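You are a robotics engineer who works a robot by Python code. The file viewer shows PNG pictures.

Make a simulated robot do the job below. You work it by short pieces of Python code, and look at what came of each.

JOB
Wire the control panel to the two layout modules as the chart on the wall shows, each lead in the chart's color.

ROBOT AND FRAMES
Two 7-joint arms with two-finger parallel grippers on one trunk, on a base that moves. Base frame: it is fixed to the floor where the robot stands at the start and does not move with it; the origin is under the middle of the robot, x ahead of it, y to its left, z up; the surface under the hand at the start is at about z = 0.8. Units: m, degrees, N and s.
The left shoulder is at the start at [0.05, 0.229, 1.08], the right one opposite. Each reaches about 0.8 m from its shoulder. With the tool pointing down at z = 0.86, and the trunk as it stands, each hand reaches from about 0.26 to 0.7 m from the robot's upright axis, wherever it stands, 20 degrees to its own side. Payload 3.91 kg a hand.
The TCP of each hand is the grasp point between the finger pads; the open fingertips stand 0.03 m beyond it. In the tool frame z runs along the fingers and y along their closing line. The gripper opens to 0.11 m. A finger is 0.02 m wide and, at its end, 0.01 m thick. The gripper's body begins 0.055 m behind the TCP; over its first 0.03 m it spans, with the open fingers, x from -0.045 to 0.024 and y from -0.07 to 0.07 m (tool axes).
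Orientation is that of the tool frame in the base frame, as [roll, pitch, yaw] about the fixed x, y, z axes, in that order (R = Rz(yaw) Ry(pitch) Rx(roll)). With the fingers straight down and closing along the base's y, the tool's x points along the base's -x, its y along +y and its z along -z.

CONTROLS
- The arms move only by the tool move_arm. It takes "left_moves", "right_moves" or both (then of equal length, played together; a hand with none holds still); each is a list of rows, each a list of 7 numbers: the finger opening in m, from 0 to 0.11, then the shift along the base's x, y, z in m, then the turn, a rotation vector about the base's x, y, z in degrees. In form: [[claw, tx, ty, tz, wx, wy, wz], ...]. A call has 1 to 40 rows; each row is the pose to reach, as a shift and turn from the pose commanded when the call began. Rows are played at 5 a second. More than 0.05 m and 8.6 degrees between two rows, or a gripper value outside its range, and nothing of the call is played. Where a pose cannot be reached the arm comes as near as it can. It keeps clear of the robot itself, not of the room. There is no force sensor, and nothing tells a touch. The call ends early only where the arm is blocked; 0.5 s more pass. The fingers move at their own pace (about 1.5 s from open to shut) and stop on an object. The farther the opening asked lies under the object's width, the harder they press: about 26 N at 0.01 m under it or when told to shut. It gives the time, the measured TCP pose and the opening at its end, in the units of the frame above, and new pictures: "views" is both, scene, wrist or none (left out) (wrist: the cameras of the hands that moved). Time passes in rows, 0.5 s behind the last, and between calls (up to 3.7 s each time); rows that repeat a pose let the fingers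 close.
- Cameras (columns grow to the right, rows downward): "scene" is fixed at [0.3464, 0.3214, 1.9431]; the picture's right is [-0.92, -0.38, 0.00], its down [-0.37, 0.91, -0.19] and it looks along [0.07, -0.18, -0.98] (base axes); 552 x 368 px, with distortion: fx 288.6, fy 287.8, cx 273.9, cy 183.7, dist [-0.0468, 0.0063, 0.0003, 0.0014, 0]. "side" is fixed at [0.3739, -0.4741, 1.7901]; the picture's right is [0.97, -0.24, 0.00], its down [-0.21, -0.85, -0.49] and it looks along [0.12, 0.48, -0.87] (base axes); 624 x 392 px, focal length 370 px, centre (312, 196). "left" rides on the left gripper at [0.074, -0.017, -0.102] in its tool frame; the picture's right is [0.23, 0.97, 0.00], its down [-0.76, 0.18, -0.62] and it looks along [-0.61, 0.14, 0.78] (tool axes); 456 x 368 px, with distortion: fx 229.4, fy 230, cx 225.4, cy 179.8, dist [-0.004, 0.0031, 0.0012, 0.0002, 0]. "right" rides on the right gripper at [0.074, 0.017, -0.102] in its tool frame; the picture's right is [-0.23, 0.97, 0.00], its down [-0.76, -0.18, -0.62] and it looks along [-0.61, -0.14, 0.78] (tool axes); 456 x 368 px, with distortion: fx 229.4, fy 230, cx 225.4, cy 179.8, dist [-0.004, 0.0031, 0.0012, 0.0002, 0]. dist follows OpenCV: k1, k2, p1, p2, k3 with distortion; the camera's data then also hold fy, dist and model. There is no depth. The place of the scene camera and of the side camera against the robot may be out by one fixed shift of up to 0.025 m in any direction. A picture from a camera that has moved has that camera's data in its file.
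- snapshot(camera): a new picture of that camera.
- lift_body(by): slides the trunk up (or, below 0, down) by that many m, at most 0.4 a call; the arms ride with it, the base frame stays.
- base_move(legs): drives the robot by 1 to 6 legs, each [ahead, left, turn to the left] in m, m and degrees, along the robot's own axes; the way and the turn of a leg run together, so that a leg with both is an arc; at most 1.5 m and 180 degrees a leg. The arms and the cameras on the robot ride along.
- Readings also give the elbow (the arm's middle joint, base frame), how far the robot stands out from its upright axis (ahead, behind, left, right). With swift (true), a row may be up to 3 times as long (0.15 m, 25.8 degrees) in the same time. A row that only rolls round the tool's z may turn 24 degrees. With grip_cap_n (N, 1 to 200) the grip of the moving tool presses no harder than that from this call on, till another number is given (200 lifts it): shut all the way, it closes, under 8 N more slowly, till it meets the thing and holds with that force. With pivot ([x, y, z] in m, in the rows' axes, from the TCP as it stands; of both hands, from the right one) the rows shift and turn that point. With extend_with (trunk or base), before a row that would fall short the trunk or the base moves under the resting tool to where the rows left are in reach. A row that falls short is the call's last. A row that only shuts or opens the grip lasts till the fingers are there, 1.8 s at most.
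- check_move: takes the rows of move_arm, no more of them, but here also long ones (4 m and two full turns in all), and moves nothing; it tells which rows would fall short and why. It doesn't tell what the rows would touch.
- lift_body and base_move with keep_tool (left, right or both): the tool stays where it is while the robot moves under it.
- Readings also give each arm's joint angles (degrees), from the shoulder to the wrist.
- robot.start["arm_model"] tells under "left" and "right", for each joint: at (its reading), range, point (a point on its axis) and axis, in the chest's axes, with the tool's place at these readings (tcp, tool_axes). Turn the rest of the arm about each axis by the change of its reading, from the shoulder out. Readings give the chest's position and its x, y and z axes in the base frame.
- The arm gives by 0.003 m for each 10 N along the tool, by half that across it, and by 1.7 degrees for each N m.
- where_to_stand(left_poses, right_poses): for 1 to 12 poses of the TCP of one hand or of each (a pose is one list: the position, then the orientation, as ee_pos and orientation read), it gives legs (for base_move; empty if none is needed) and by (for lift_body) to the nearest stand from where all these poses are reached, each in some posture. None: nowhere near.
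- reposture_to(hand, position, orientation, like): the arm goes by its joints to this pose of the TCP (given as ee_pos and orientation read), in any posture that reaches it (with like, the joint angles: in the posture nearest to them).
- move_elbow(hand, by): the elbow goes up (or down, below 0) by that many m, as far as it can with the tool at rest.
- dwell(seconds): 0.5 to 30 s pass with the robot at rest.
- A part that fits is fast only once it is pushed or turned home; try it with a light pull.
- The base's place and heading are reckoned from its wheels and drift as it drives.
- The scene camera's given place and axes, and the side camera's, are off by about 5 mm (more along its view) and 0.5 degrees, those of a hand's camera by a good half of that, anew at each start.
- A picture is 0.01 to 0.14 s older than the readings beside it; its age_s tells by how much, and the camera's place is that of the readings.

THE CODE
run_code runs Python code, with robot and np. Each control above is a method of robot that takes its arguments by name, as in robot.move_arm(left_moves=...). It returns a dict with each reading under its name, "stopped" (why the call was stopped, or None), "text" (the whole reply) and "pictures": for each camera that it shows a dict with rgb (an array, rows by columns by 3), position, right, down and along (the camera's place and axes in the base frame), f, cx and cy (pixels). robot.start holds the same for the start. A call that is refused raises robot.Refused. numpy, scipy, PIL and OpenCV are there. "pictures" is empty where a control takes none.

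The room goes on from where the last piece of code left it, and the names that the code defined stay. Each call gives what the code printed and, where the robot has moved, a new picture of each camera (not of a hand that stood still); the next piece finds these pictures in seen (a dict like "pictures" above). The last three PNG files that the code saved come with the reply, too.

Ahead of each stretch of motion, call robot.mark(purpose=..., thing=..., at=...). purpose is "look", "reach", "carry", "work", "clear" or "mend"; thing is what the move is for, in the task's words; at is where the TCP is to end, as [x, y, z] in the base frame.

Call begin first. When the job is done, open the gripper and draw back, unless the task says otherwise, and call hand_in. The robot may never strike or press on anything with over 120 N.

Request:
begin()

```text
The code runs in /workdir/runs/start0.
time_s: 0.0
left_ee_pos: [0.4868, 0.2343, 1.1189]
left_orientation: [-179.9, 0.1, -179.9]
left_finger_gap: 0.11
left_joint angles: [111.8, 39.6, -80.8, 80.1, -76.2, 115.2, -134.9]
left_elbow: [0.2848, 0.4092, 1.1747]
right_ee_pos: [0.3755, -0.1813, 1.1952]
right_orientation: [180.0, 0.1, -180.0]
right_finger_gap: 0.1102
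right_joint angles: [131.2, 39.6, -87.2, 93.3, -53.9, 115.2, -117.2]
right_elbow: [0.2387, -0.4118, 1.2475]
trunk travel left (down, up): [-0.3, 0.203]
robot x, y, heading: [0.0009, -0.0041, -0.2]
stands out: [0.535, 0.295, 0.478, 0.474]
chest position: [0.0007, -0.0004, 1.0798]
chest axes: [[1.0, 0.0, 0.0], [0.0, 1.0, 0.0], [0.0, 0.0, 1.0]]
at 0 s; pictures: scene, right, left, side
```

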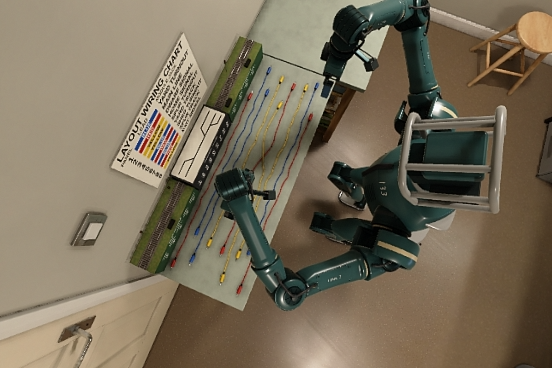

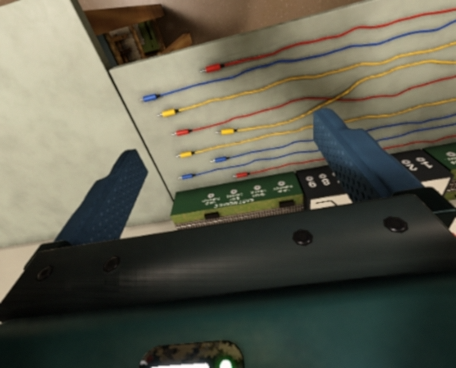

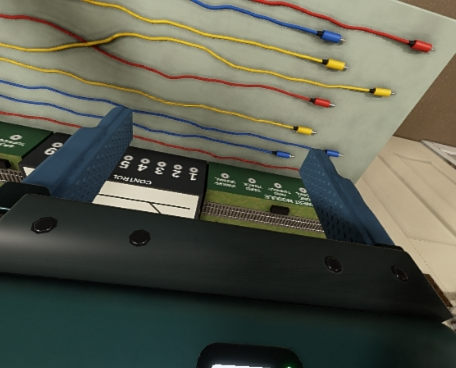

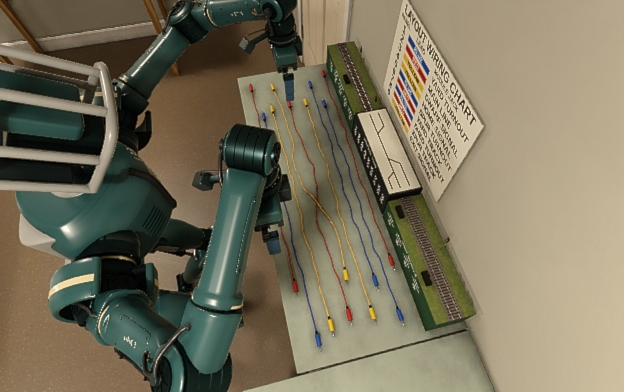

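```python
import numpy as np, cv2, os
from PIL import Image
print(robot.start.keys())
P=robot.start['pictures']
for k,v in P.items():
    print(k,{a:(b if a!='rgb' else b.shape) for a,b in v.items()})
print(robot.start['arm_model'])
def save(img,name,crop=None,s=3,rot=0):
    im=Image.fromarray(img)
    if crop: im=im.crop(crop)
    im=im.resize((im.width*s,im.height*s),Image.LANCZOS)
    if rot: im=im.rotate(rot,expand=True,resample=Image.BICUBIC)
    im.save(name)
save(P['scene']['rgb'],'a.png',(95,20,275,200),6,-65)
save(P['side']['rgb'],'b.png',(340,0,500,210),6,0)
save(P['scene']['rgb'],'c.png',(120,30,340,320),4)
```

```text
dict_keys(['stopped', 'text', 'time_s', 'left_ee_pos', 'left_orientation', 'left_finger_gap', 'left_joint angles', 'left_elbow', 'right_ee_pos', 'right_orientation', 'right_finger_gap', 'right_joint angles', 'right_elbow', 'trunk travel left (down, up)', 'robot x, y, heading', 'stands out', 'chest position', 'chest axes', 'pictures', 'arm_model'])
scene {'position': array([0.3464, 0.3214, 1.9431]), 'right': array([-0.9244, -0.3814,  0.    ]), 'down': array([-0.3744,  0.9074, -0.1909]), 'along': array([ 0.0728, -0.1764, -0.9816]), 'f': 288.6, 'cx': 273.9, 'cy': 183.7, 'fy': 287.8, 'dist': array([-0.0468,  0.0063,  0.0003,  0.0014,  0.    ]), 'model': 'radial', 'age_s': 0.045, 'rgb': (368, 552, 3)}
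right {'position': array([ 0.302 , -0.1647,  1.297 ]), 'right': array([0.2278, 0.9738, 0.0019]), 'down': array([ 0.7616, -0.1794,  0.6226]), 'along': array([ 0.6066, -0.1403, -0.7825]), 'f': 229.4, 'cx': 225.4, 'cy': 179.8, 'fy': 230.0, 'dist': array([-0.004 ,  0.0031,  0.0012,  0.0002,  0.    ]), 'model': 'radial', 'age_s': 0.031, 'rgb': (368, 456, 3)}
left {'position': array([0.4142, 0.2163, 1.2215]), 'right': array([-0.2277,  0.9737, -0.0015]), 'down': array([0.7608, 0.1789, 0.6238]), 'along': array([ 0.6077,  0.1409, -0.7815]), 'f': 229.4, 'cx': 225.4, 'cy': 179.8, 'fy': 230.0, 'dist': array([-0.004 ,  0.0031,  0.0012,  0.0002,  0.    ]), 'model': 'radial', 'age_s': 0.031, 'rgb': (368, 456, 3)}
side {'position': array([ 0.3739, -0.4741,  1.7901]), 'right': array([ 0.9714, -0.2376,  0.    ]), 'down': array([-0.2071, -0.8466, -0.4902]), 'along': array([ 0.1165,  0.4762, -0.8716]), 'f': 370.4, 'cx': 312.0, 'cy': 196.0, 'age_s': 0.074, 'rgb': (392, 624, 3)}
{'left': {'at': [111.8, 39.58, -80.81, 80.09, -76.16, 115.16, -134.92], 'range': [[-66.0, 170.0], [-23.0, 147.0], [-147.0, 147.0], [2.0, 144.0], [-164.0, 164.0], [-115.0, 115.0], [-172.0, 172.0]], 'point': [[0.05, 0.1646, 0.0], [0.05, 0.229, 0.0], [0.1166, 0.2883, 0.0266], [0.2823, 0.4113, 0.0964], [0.3561, 0.365, 0.1416], [0.4866, 0.2345, 0.2283], [0.4866, 0.2345, 0.1733]], 'axis': [[0.0, -1.0, 0.0], [-0.3714, 0.0, 0.9285], [-0.7156, -0.6371, -0.2863], [0.4611, -0.123, -0.8788], [-0.64, 0.6398, -0.4254], [0.7071, 0.7071, -0.0003], [0.0, 0.0004, 1.0]], 'slides': [False, False, False, False, False, False, False], 'tcp': [0.4866, 0.2344, 0.0383], 'tool_axes': [[-1.0, -0.0014, 0.0], [-0.0014, 1.0, -0.0004], [0.0, -0.0004, -1.0]]}, 'right': {'at': [131.15, 39.55, -87.21, 93.27, -53.95, 115.16, -117.16], 'range': [[-66.0,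 170.0], [-23.0, 147.0], [-147.0, 147.0], [2.0, 144.0], [-164.0, 164.0], [-115.0, 115.0], [-172.0, 172.0]], 'point': [[0.05, -0.1646, 0.0], [0.05, -0.229, 0.0], [0.104, -0.2882, 0.0472], [0.2389, -0.411, 0.1664], [0.2907, -0.3455, 0.2179], [0.3749, -0.1813, 0.3047], [0.3749, -0.1813, 0.2497]], 'axis': [[0.0, -1.0, 0.0], [0.6581, 0.0, -0.753], [0.5806, -0.6368, 0.5074], [-0.6806, -0.0376, 0.7317], [0.413, 0.8052, 0.4256], [-0.8898, 0.4564, 0.0001], [0.0001, 0.0004, -1.0]], 'slides': [False, False, False, False, False, False, False], 'tcp': [0.3749, -0.1812, 0.1147], 'tool_axes': [[-1.0, 0.0, -0.0001], [0.0, 1.0, 0.0004], [0.0001, 0.0004, -1.0]]}}
at 0 s; pictures: a.png, b.png, c.png
```

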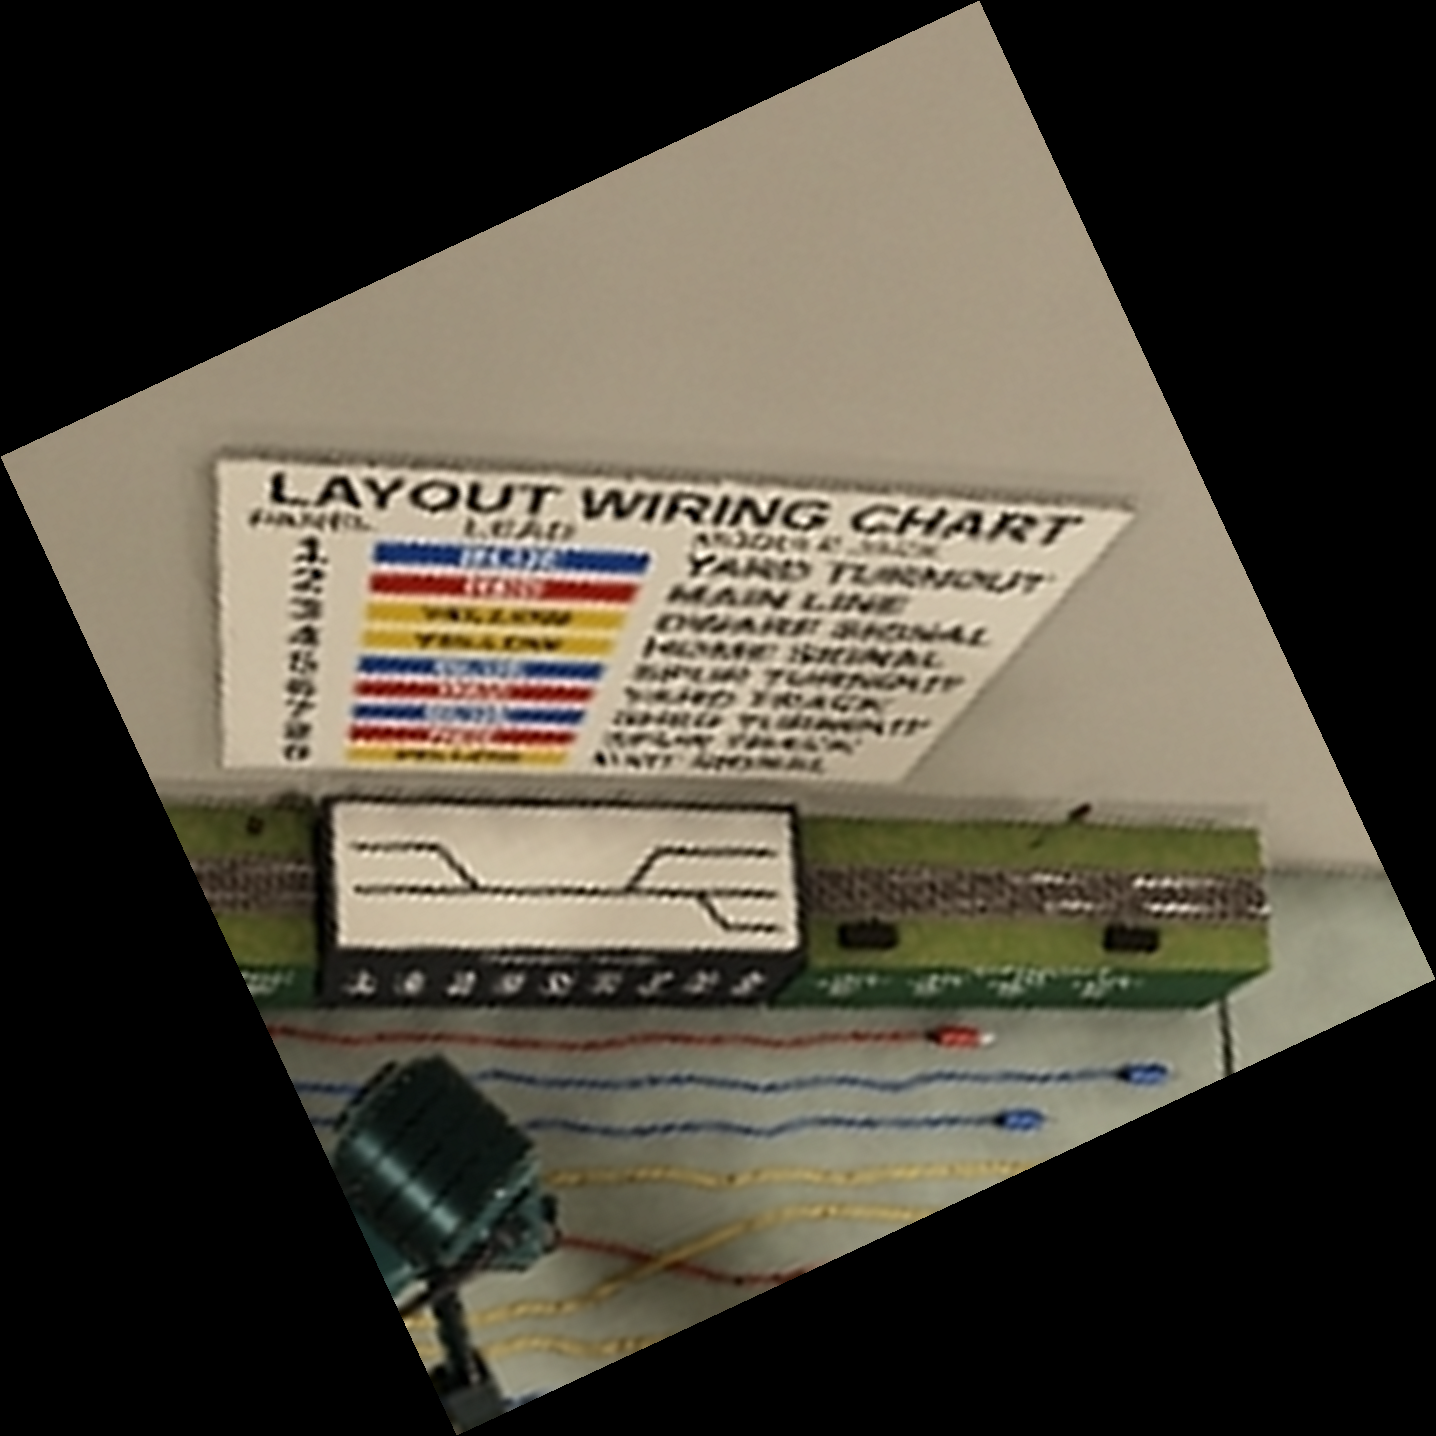

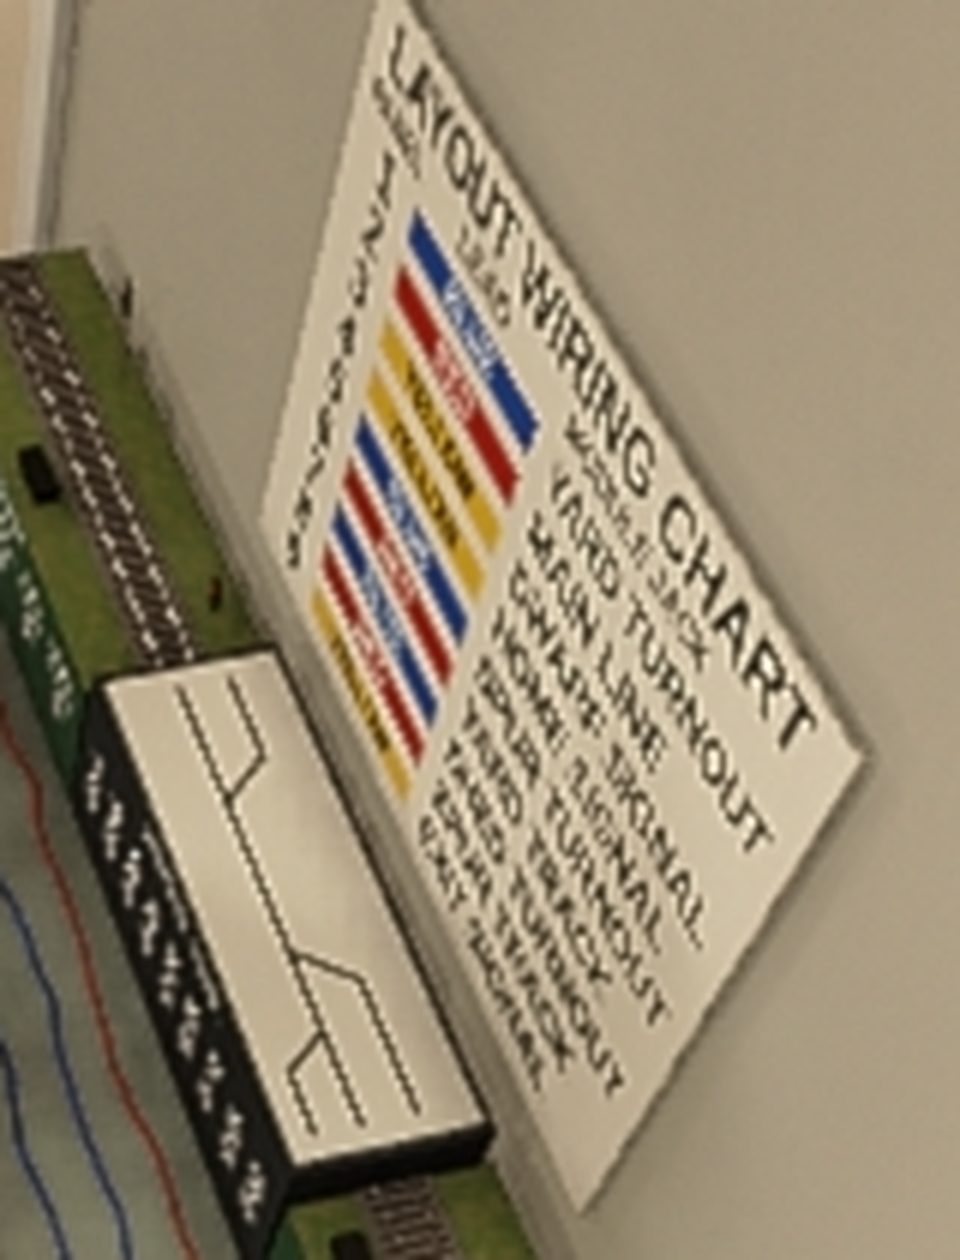

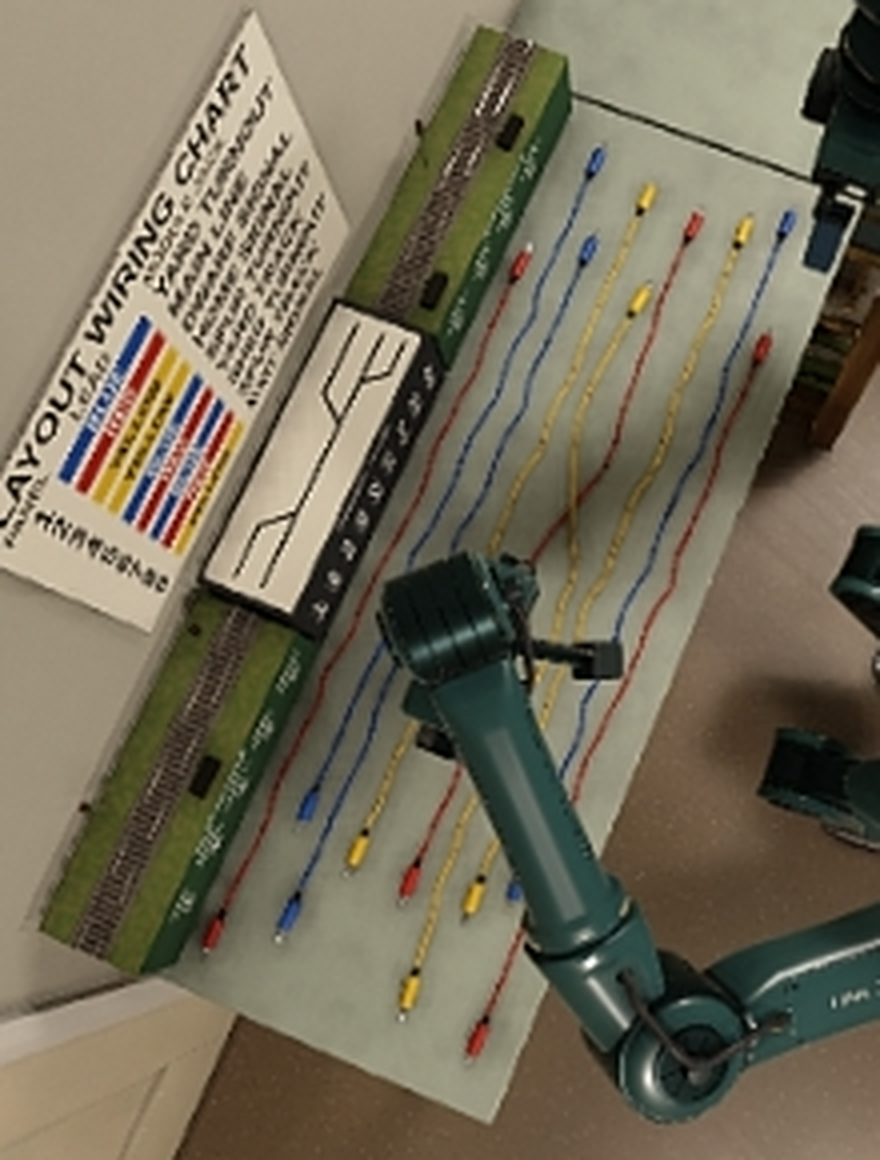

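```python
def snap(cam,n=6):
    acc=None
    for i in range(n):
        r=robot.snapshot(camera=cam); p=r['pictures'][cam]
        acc=p['rgb'].astype(float) if acc is None else acc+p['rgb']
    p=dict(p); p['rgb']=np.clip(acc/n+.5,0,255).astype(np.uint8); return p
S0={c:snap(c) for c in ['scene','side','left','right']}
print(robot.snapshot(camera='left')['text'])
def Kd(p):
    K=np.array([[p['f'],0,p['cx']],[0,p.get('fy',p['f']),p['cy']],[0,0,1.]])
    d=np.array(p.get('dist',np.zeros(5)),float); return K,d
def Rc(p): return np.array([p['right'],p['down'],p['along']],float)
def proj(p,X):
    X=np.atleast_2d(np.array(X,float)); K,d=Kd(p)
    Y=(X-p['position'])@Rc(p).T
    u,_=cv2.projectPoints(Y.reshape(-1,1,3),np.zeros(3),np.zeros(3),K,d); return u.reshape(-1,2)
def ray(p,uv):
    K,d=Kd(p); n=cv2.undistortPoints(np.array(uv,float).reshape(-1,1,2),K,d).reshape(-1,2)
    v=np.c_[n,np.ones(len(n))]@Rc(p); return v/np.linalg.norm(v,axis=1,keepdims=True)
def hit(p,uv,ax,val):
    v=ray(p,uv); t=(val-p['position'][ax])/v[:,ax]; return p['position']+v*t[:,None]
def tri(obs):
    A=np.zeros((3,3));b=np.zeros(3)
    for p,uv in obs:
        v=ray(p,uv)[0];M=np.eye(3)-np.outer(v,v);A+=M;b+=M@p['position']
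    X=np.linalg.solve(A,b); return X,[np.round(proj(p,X)[0]-uv,1) for p,uv in obs]
save(S0['left']['rgb'],'a.png',(0,0,456,260),4,180)
save(S0['right']['rgb'],'b.png',(100,0,456,240),4,180)
save(S0['side']['rgb'],'c.png',(225,30,485,370),4)
```

```text
taken
at 0 s; pictures: a.png, b.png, c.png
```

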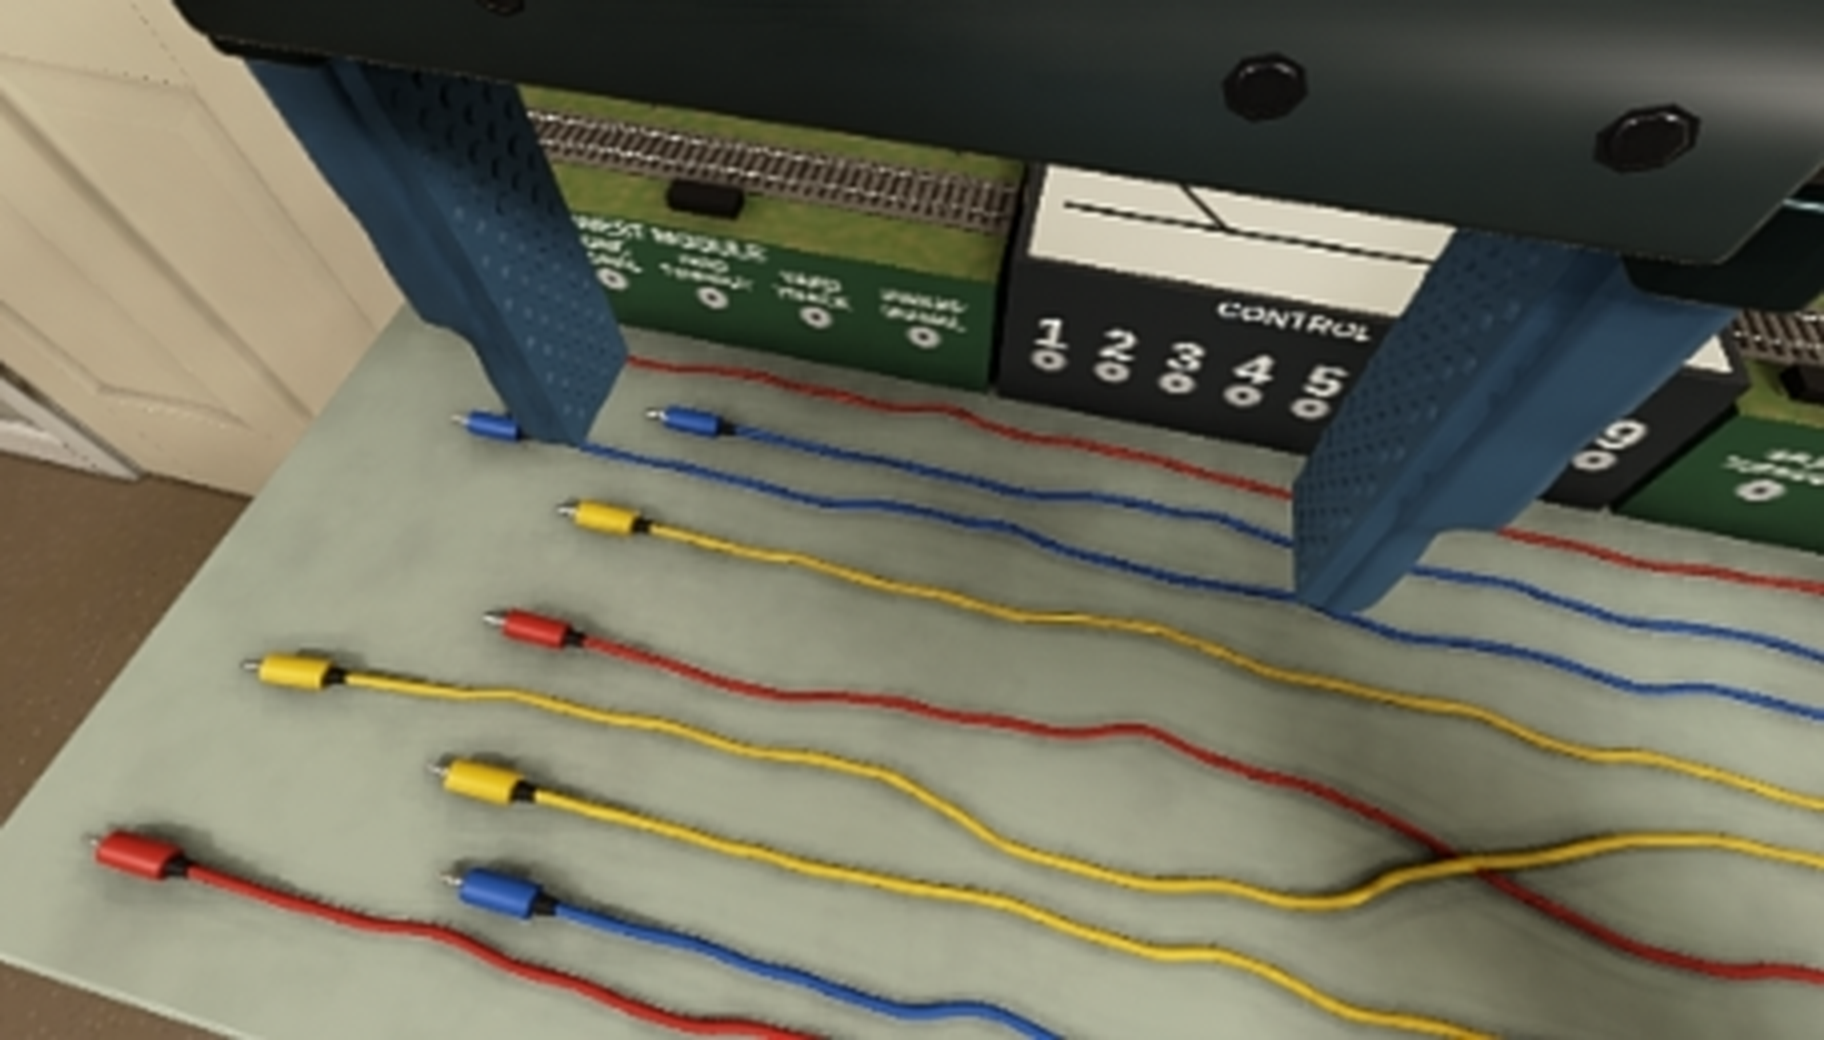

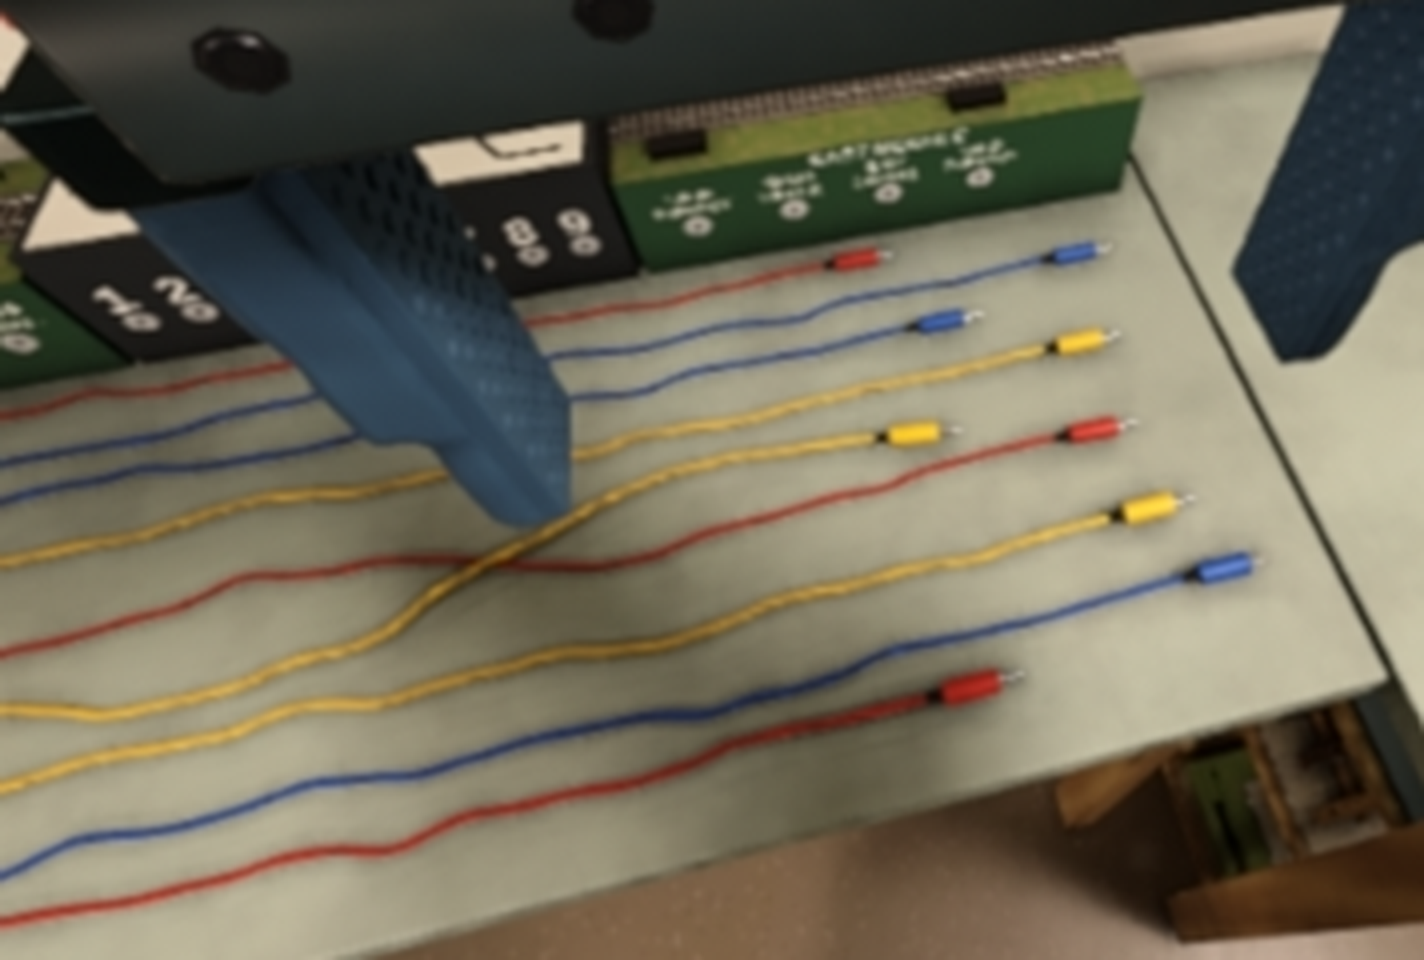

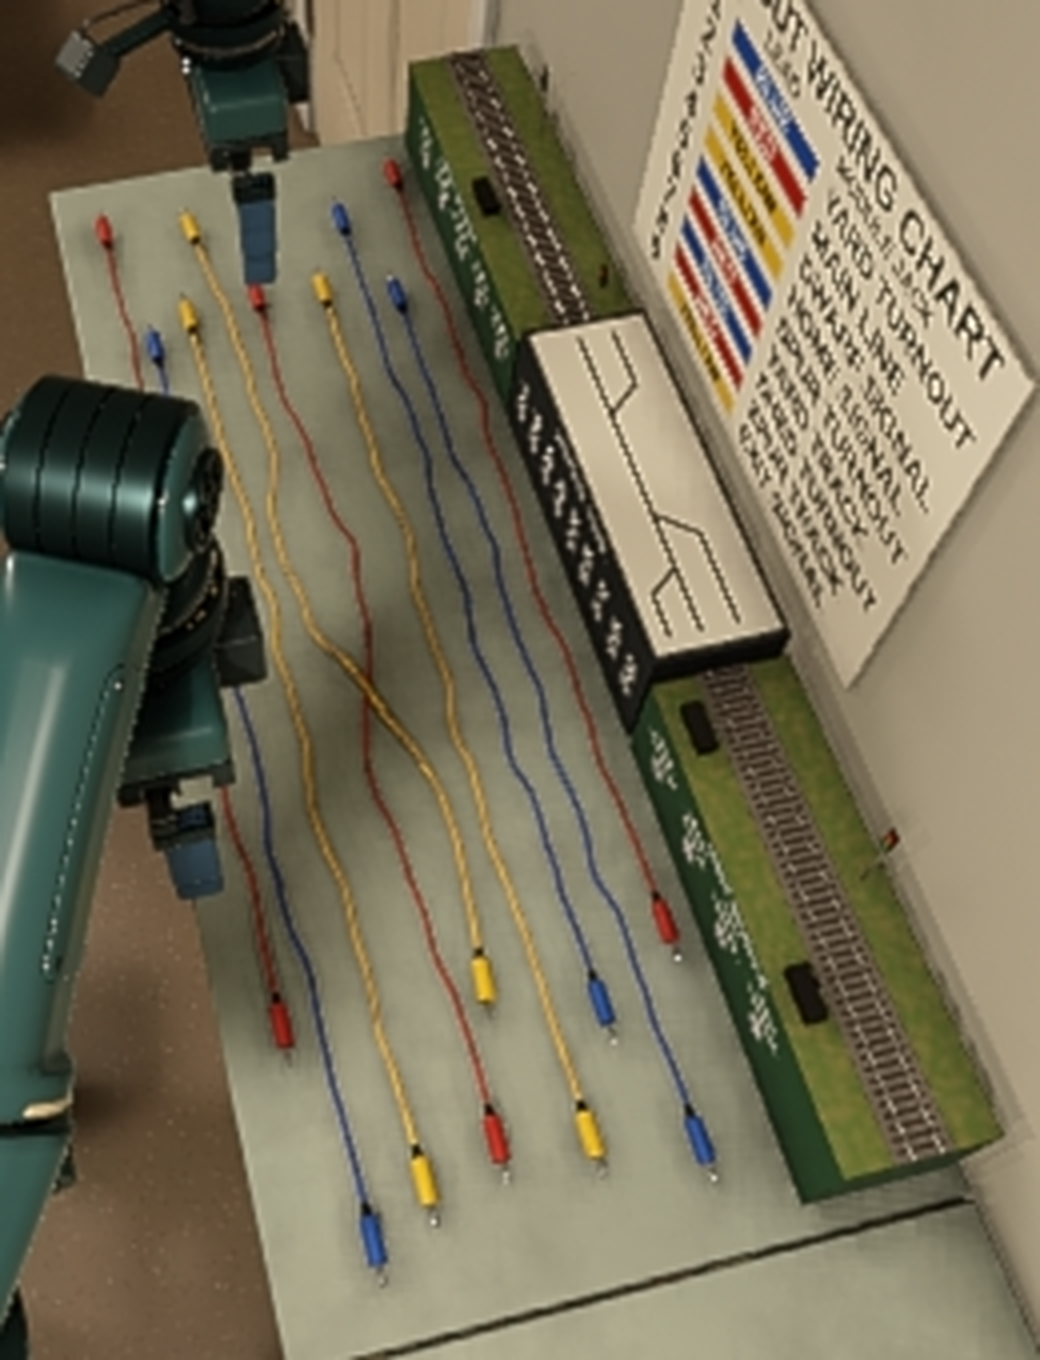

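```python
L=lambda U,V:(S0['left'],np.array([456-U/4-.5,260-V/4-.5]))
Rr=lambda U,V:(S0['right'],np.array([456-U/4-.5,240-V/4-.5]))
Sd=lambda U,V:(S0['side'],np.array([225+U/4-.5,30+V/4-.5]))
Sc=lambda U,V:(S0['scene'],np.array([120+U/4-.5,30+V/4-.5]))
np.set_printoptions(precision=4,suppress=True,linewidth=160)
print('j1',tri([L(1048,359),Rr(141,321)]))
print('j2',tri([L(1113,371),Rr(200,310)]))
print('j9',tri([L(1594,460),Rr(585,245)]))
print('E1',tri([L(1759,490),Rr(698,226)]))
print('W5',tri([L(924,337),Rr(21,343)]))
plugsR={'r1':(Rr(855,260),Sd(665,920),Sc(521,263)),'b2':(Rr(1075,252),Sd(698,1139),Sc(596,161)),'b3':(Rr(941,321),Sd(601,1001),Sc(588,250)),
'y4':(Rr(1080,342),Sd(589,1132),Sc(646,198)),'y6':(Rr(913,433),Sd(483,977),Sc(640,299)),'r5':(Rr(1094,430),Sd(496,1137),Sc(694,225)),
'y7':(Rr(1150,507),Sd(424,1179),Sc(743,231)),'b8':(Rr(1225,568),Sd(374,1238),Sc(787,225)),'r9':(Rr(972,687),Sd(281,1024),Sc(763,348))}
for k,o in plugsR.items(): print(k,tri(o),tri(o[1:])[0])
plugsL={'r1':(Sd(393,173),Sc(213,932)),'b2':(L(692,421),Sd(397,294),Sc(308,805)),'b3':(L(492,426),Sd(340,218),Sc(289,914)),'y4':(L(605,518),Sd(321,288),Sc(357,849)),
'r5':(L(534,628),Sd(256,296),Sc(410,878)),'y6':(L(294,671),Sd(190,227),Sc(409,992)),'y7':(L(480,781),Sd(188,316),Sc(474,896)),'b8':(L(498,893),Sd(155,345)),'r9':(L(136,855),Sd(103,231),Sc(477,1037))}
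for k,o in plugsL.items(): print(k,tri(o))
```

```text
j1 (array([0.6966, 0.2152, 0.8451]), [array([-0. ,  0.1]), array([ 0. , -0.1])])
j2 (array([0.696 , 0.1824, 0.8462]), [array([-0.1,  0.2]), array([ 0. , -0.2])])
j9 (array([ 0.6941, -0.0406,  0.8476]), [array([ 0.1, -0.3]), array([0.1, 0.2])])
E1 (array([ 0.6942, -0.1105,  0.8471]), [array([ 0.1, -0.5]), array([0.1, 0.3])])
W5 (array([0.6971, 0.2799, 0.8435]), [array([-0. ,  0.1]), array([ 0.1, -0.1])])
r1 (array([ 0.6657, -0.1964,  0.8231]), [array([3.3, 0.5]), array([1.1, 2. ]), array([ 1.1, -0.1])]) [ 0.6659 -0.1915  0.8279]
b2 (array([ 0.6371, -0.3373,  0.8256]), [array([3. , 0.5]), array([1.3, 1.4]), array([ 1.4, -0.2])]) [ 0.6386 -0.3333  0.8263]
b3 (array([ 0.606 , -0.2387,  0.8232]), [array([3.6, 0.1]), array([1.2, 1.7]), array([ 1.2, -0.4])]) [ 0.6069 -0.2337  0.8247]
y4 (array([ 0.5708, -0.3169,  0.8265]), [array([3.4, 0.5]), array([1.1, 1.4]), array([ 1.4, -0.4])]) [ 0.5725 -0.3128  0.8264]
y6 (array([ 0.5337, -0.2053,  0.8275]), [array([ 3.7, -0. ]), array([1.1, 1.6]), array([ 1.1, -0.5])]) [ 0.5343 -0.2006  0.8289]
r5 (array([ 0.5122, -0.3055,  0.8288]), [array([3.2, 0.3]), array([0.9, 1.1]), array([ 1.2, -0.4])]) [ 0.5136 -0.302   0.8279]
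y7 (array([ 0.4618, -0.3188,  0.8301]), [array([ 3.2, -0. ]), array([1. , 0.8]), array([ 1.2, -0.6])]) [ 0.463  -0.3157  0.8274]
b8 (array([ 0.4226, -0.3441,  0.8294]), [array([ 3.1, -0.3]), array([0.7, 0.6]), array([ 1. , -0.8])]) [ 0.4234 -0.3417  0.8251]
r9 (array([ 0.3968, -0.2034,  0.8288]), [array([ 3.9, -1.4]), array([1.2, 1.2]), array([ 0.8, -0.9])]) [ 0.3965 -0.1991  0.8274]
r1 (array([0.6656, 0.5477, 0.8265]), [array([ 0.3, -0.1]), array([0.3, 0.1])])
b2 (array([0.6329, 0.3983, 0.824 ]), [array([5.5, 1.5]), array([1. , 1.3]), array([ 1.1, -1.4])])
b3 (array([0.6078, 0.5005, 0.8195]), [array([6.2, 1.3]), array([1.3, 1.8]), array([ 0.8, -1.2])])
y4 (array([0.5709, 0.4178, 0.8262]), [array([6.5, 1.3]), array([1.3, 1.5]), array([ 1.1, -1.4])])
r5 (array([0.5144, 0.4242, 0.8246]), [array([6.5, 0.4]), array([1.3, 1.4]), array([ 0.7, -1.3])])
y6 (array([0.4746, 0.5234, 0.8161]), [array([8.4, 0.3]), array([1.4, 2.2]), array([ 0.3, -1. ])])
y7 (array([0.4526, 0.4164, 0.8233]), [array([ 7.7, -0.3]), array([1.3, 1.5]), array([ 0.5, -1.4])])
b8 (array([0.4183, 0.3626, 0.8631]), [array([ 1.6, -3.3]), array([ 1.2, -0.2])])
r9 (array([0.3985, 0.5373, 0.8157]), [array([ 9.6, -0.8]), array([1.7, 2.2]), array([ 0.3, -0.7])])
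at 0 s; pictures: none, as the robot has not moved
```

```python
from scipy.optimize import least_squares
from scipy.spatial.transform import Rotation as Rot
def adj(p,x):
    q=dict(p); q['position']=p['position']+x[:3]; M=Rot.from_rotvec(x[3:6]).as_matrix()
    for k in ('right','down','along'): q[k]=M@p[k]
    return q
pts={}
for k,o in plugsR.items(): pts['R'+k]=list(o)
for k,o in plugsL.items(): pts['L'+k]=list(o)
pts['j1']=[L(1048,359),Rr(141,321)];pts['j2']=[L(1113,371),Rr(200,310)];pts['j9']=[L(1594,460),Rr(585,245)];pts['E1']=[L(1759,490),Rr(698,226)];pts['W5']=[L(924,337),Rr(21,343)]
pts['diagFL']=[L(1030,255),Rr(24,246),Sd(528,337),Sc(291,610)]
pts['diagFR']=[L(1729,371),Rr(582,160),Sd(656,654),Sc(420,336)]
pts['modRtop']=[Rr(1141,97),Sd(845,1180),Sc(568,57)]
pts['modRbot']=[Rr(1120,188),Sd(805,1202)]
pts['modLtop']=[Sd(409,62),Sc(141,973)]
pts['tabFL']=[Sd(51,193),Sc(492,1123)]
pts['cross']=[L(1465,866),Rr(497,562),Sd(369,690),Sc(573,510)]
names=list(pts); cams=['scene','side','left','right']
def cname(p): return [c for c in cams if S0[c] is p][0]
X0=np.array([tri(pts[n])[0] for n in names])
def res(x):
    sh=x[24:27]; zp=x[27]
    C={c:adj(S0[c],x[6*i:6*i+6]+(np.r_[sh,0,0,0] if i<2 else 0)) for i,c in enumerate(cams)}
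    X=x[28:].reshape(-1,3); r=[]
    for n,Xi in zip(names,X):
        for p,uv in pts[n]: r+=list((proj(C[cname(p)],Xi)[0]-uv)/0.35)
        if n[0] in 'LR' and len(n)==3: r.append((Xi[2]-zp)/0.0003)
    for i in range(4):
        s=1 if i<2 else .55
        r+=list(x[6*i:6*i+3]/(0.005*s))+list(x[6*i+3:6*i+6]/np.radians(.4*s))
    r+=list(sh/0.015)
    return np.array(r)
sol=least_squares(res,np.r_[np.zeros(27),0.81,X0.ravel()],loss='soft_l1',x_scale=0.01)
x=sol.x; print(sol.cost,x[:24].reshape(4,6),x[24:28])
G={n:X for n,X in zip(names,x[28:].reshape(-1,3))}
for n in names: print(n,G[n])
CADJ={c:x[6*i:6*i+6]+(np.r_[x[24:27],0,0,0] if i<2 else 0) for i,c in enumerate(cams)}
C0={c:adj(S0[c],CADJ[c]) for c in cams}
def ortho(p,ax,val,r1,r2,res=0.001):
    # ax=2: top view, rows x descending, cols y descending ; ax=0: front view, rows z descending
    a=np.arange(r1[1],r1[0],-res); b=np.arange(r2[1],r2[0],-res)
    A,B=np.meshgrid(a,b,indexing='ij')
    X=np.stack([A,B,np.full_like(A,val)],-1) if ax==2 else np.stack([np.full_like(A,val),B,A],-1)
    Y=(X.reshape(-1,3)-p['position'])@Rc(p).T; K,d=Kd(p)
    n=Y[:,:2]/np.maximum(Y[:,2:],1e-3); r2_=(n**2).sum(1); rad=1+d[0]*r2_+d[1]*r2_**2
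    xd=n[:,0]*rad+2*d[2]*n[:,0]*n[:,1]+d[3]*(r2_+2*n[:,0]**2); yd=n[:,1]*rad+d[2]*(r2_+2*n[:,1]**2)+2*d[3]*n[:,0]*n[:,1]
    u=(K[0,0]*xd+K[0,2]).reshape(A.shape).astype(np.float32); v=(K[1,1]*yd+K[1,2]).reshape(A.shape).astype(np.float32)
    return cv2.remap(p['rgb'],u,v,cv2.INTER_CUBIC)
Image.fromarray(np.vstack([ortho(C0[c],0,0.696,(0.79,0.93),(-0.42,0.62),0.0006) for c in cams])).save('a.png')
Image.fromarray(np.vstack([ortho(C0[c],2,x[27],(0.3,0.8),(-0.45,0.65),0.0008) for c in cams[:2]])).save('b.png')
save(S0['scene']['rgb'],'c.png',(270,60,520,300),4)
```

```text
19.841721969426708 [[ 0.0002 -0.     -0.0029  0.0011  0.0011 -0.0052]
 [ 0.0004 -0.001   0.0022 -0.0053  0.0003 -0.0026]
 [ 0.001  -0.0002 -0.0009  0.0053 -0.0001  0.0005]
 [-0.0012  0.0005  0.001  -0.     -0.0014  0.0029]] [ 0.0053 -0.0108 -0.0044  0.811 ]
Rr1 [ 0.6728 -0.2052  0.8109]
Rb2 [ 0.6446 -0.3491  0.811 ]
Rb3 [ 0.6123 -0.2485  0.8109]
Ry4 [ 0.5775 -0.3285  0.811 ]
Ry6 [ 0.5402 -0.2142  0.811 ]
Rr5 [ 0.5185 -0.3171  0.811 ]
Ry7 [ 0.4672 -0.3311  0.811 ]
Rb8 [ 0.4271 -0.3572  0.8109]
Rr9 [ 0.401  -0.2124  0.811 ]
Lr1 [0.6747 0.538  0.811 ]
Lb2 [0.6403 0.3938 0.8109]
Lb3 [0.6136 0.4948 0.8109]
Ly4 [0.5782 0.4143 0.811 ]
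Lr5 [0.5206 0.4212 0.811 ]
Ly6 [0.4794 0.5155 0.8109]
Ly7 [0.458  0.4125 0.811 ]
Lb8 [0.4242 0.3857 0.811 ]
Lr9 [0.4034 0.5299 0.811 ]
j1 [0.6957 0.2171 0.8463]
j2 [0.6953 0.1845 0.8471]
j9 [ 0.6951 -0.0383  0.8463]
E1 [ 0.6958 -0.1085  0.8452]
W5 [0.6958 0.2814 0.8453]
diagFL [0.7005 0.2332 0.915 ]
diagFR [ 0.7015 -0.0552  0.9133]
modRtop [ 0.6974 -0.4022  0.8916]
modRbot [ 0.6973 -0.4014  0.8055]
modLtop [0.6952 0.5769 0.8983]
tabFL [0.3624 0.5972 0.8027]
cross [0.5199 0.0211 0.8029]
at 0 s; pictures: a.png, b.png, c.png
```

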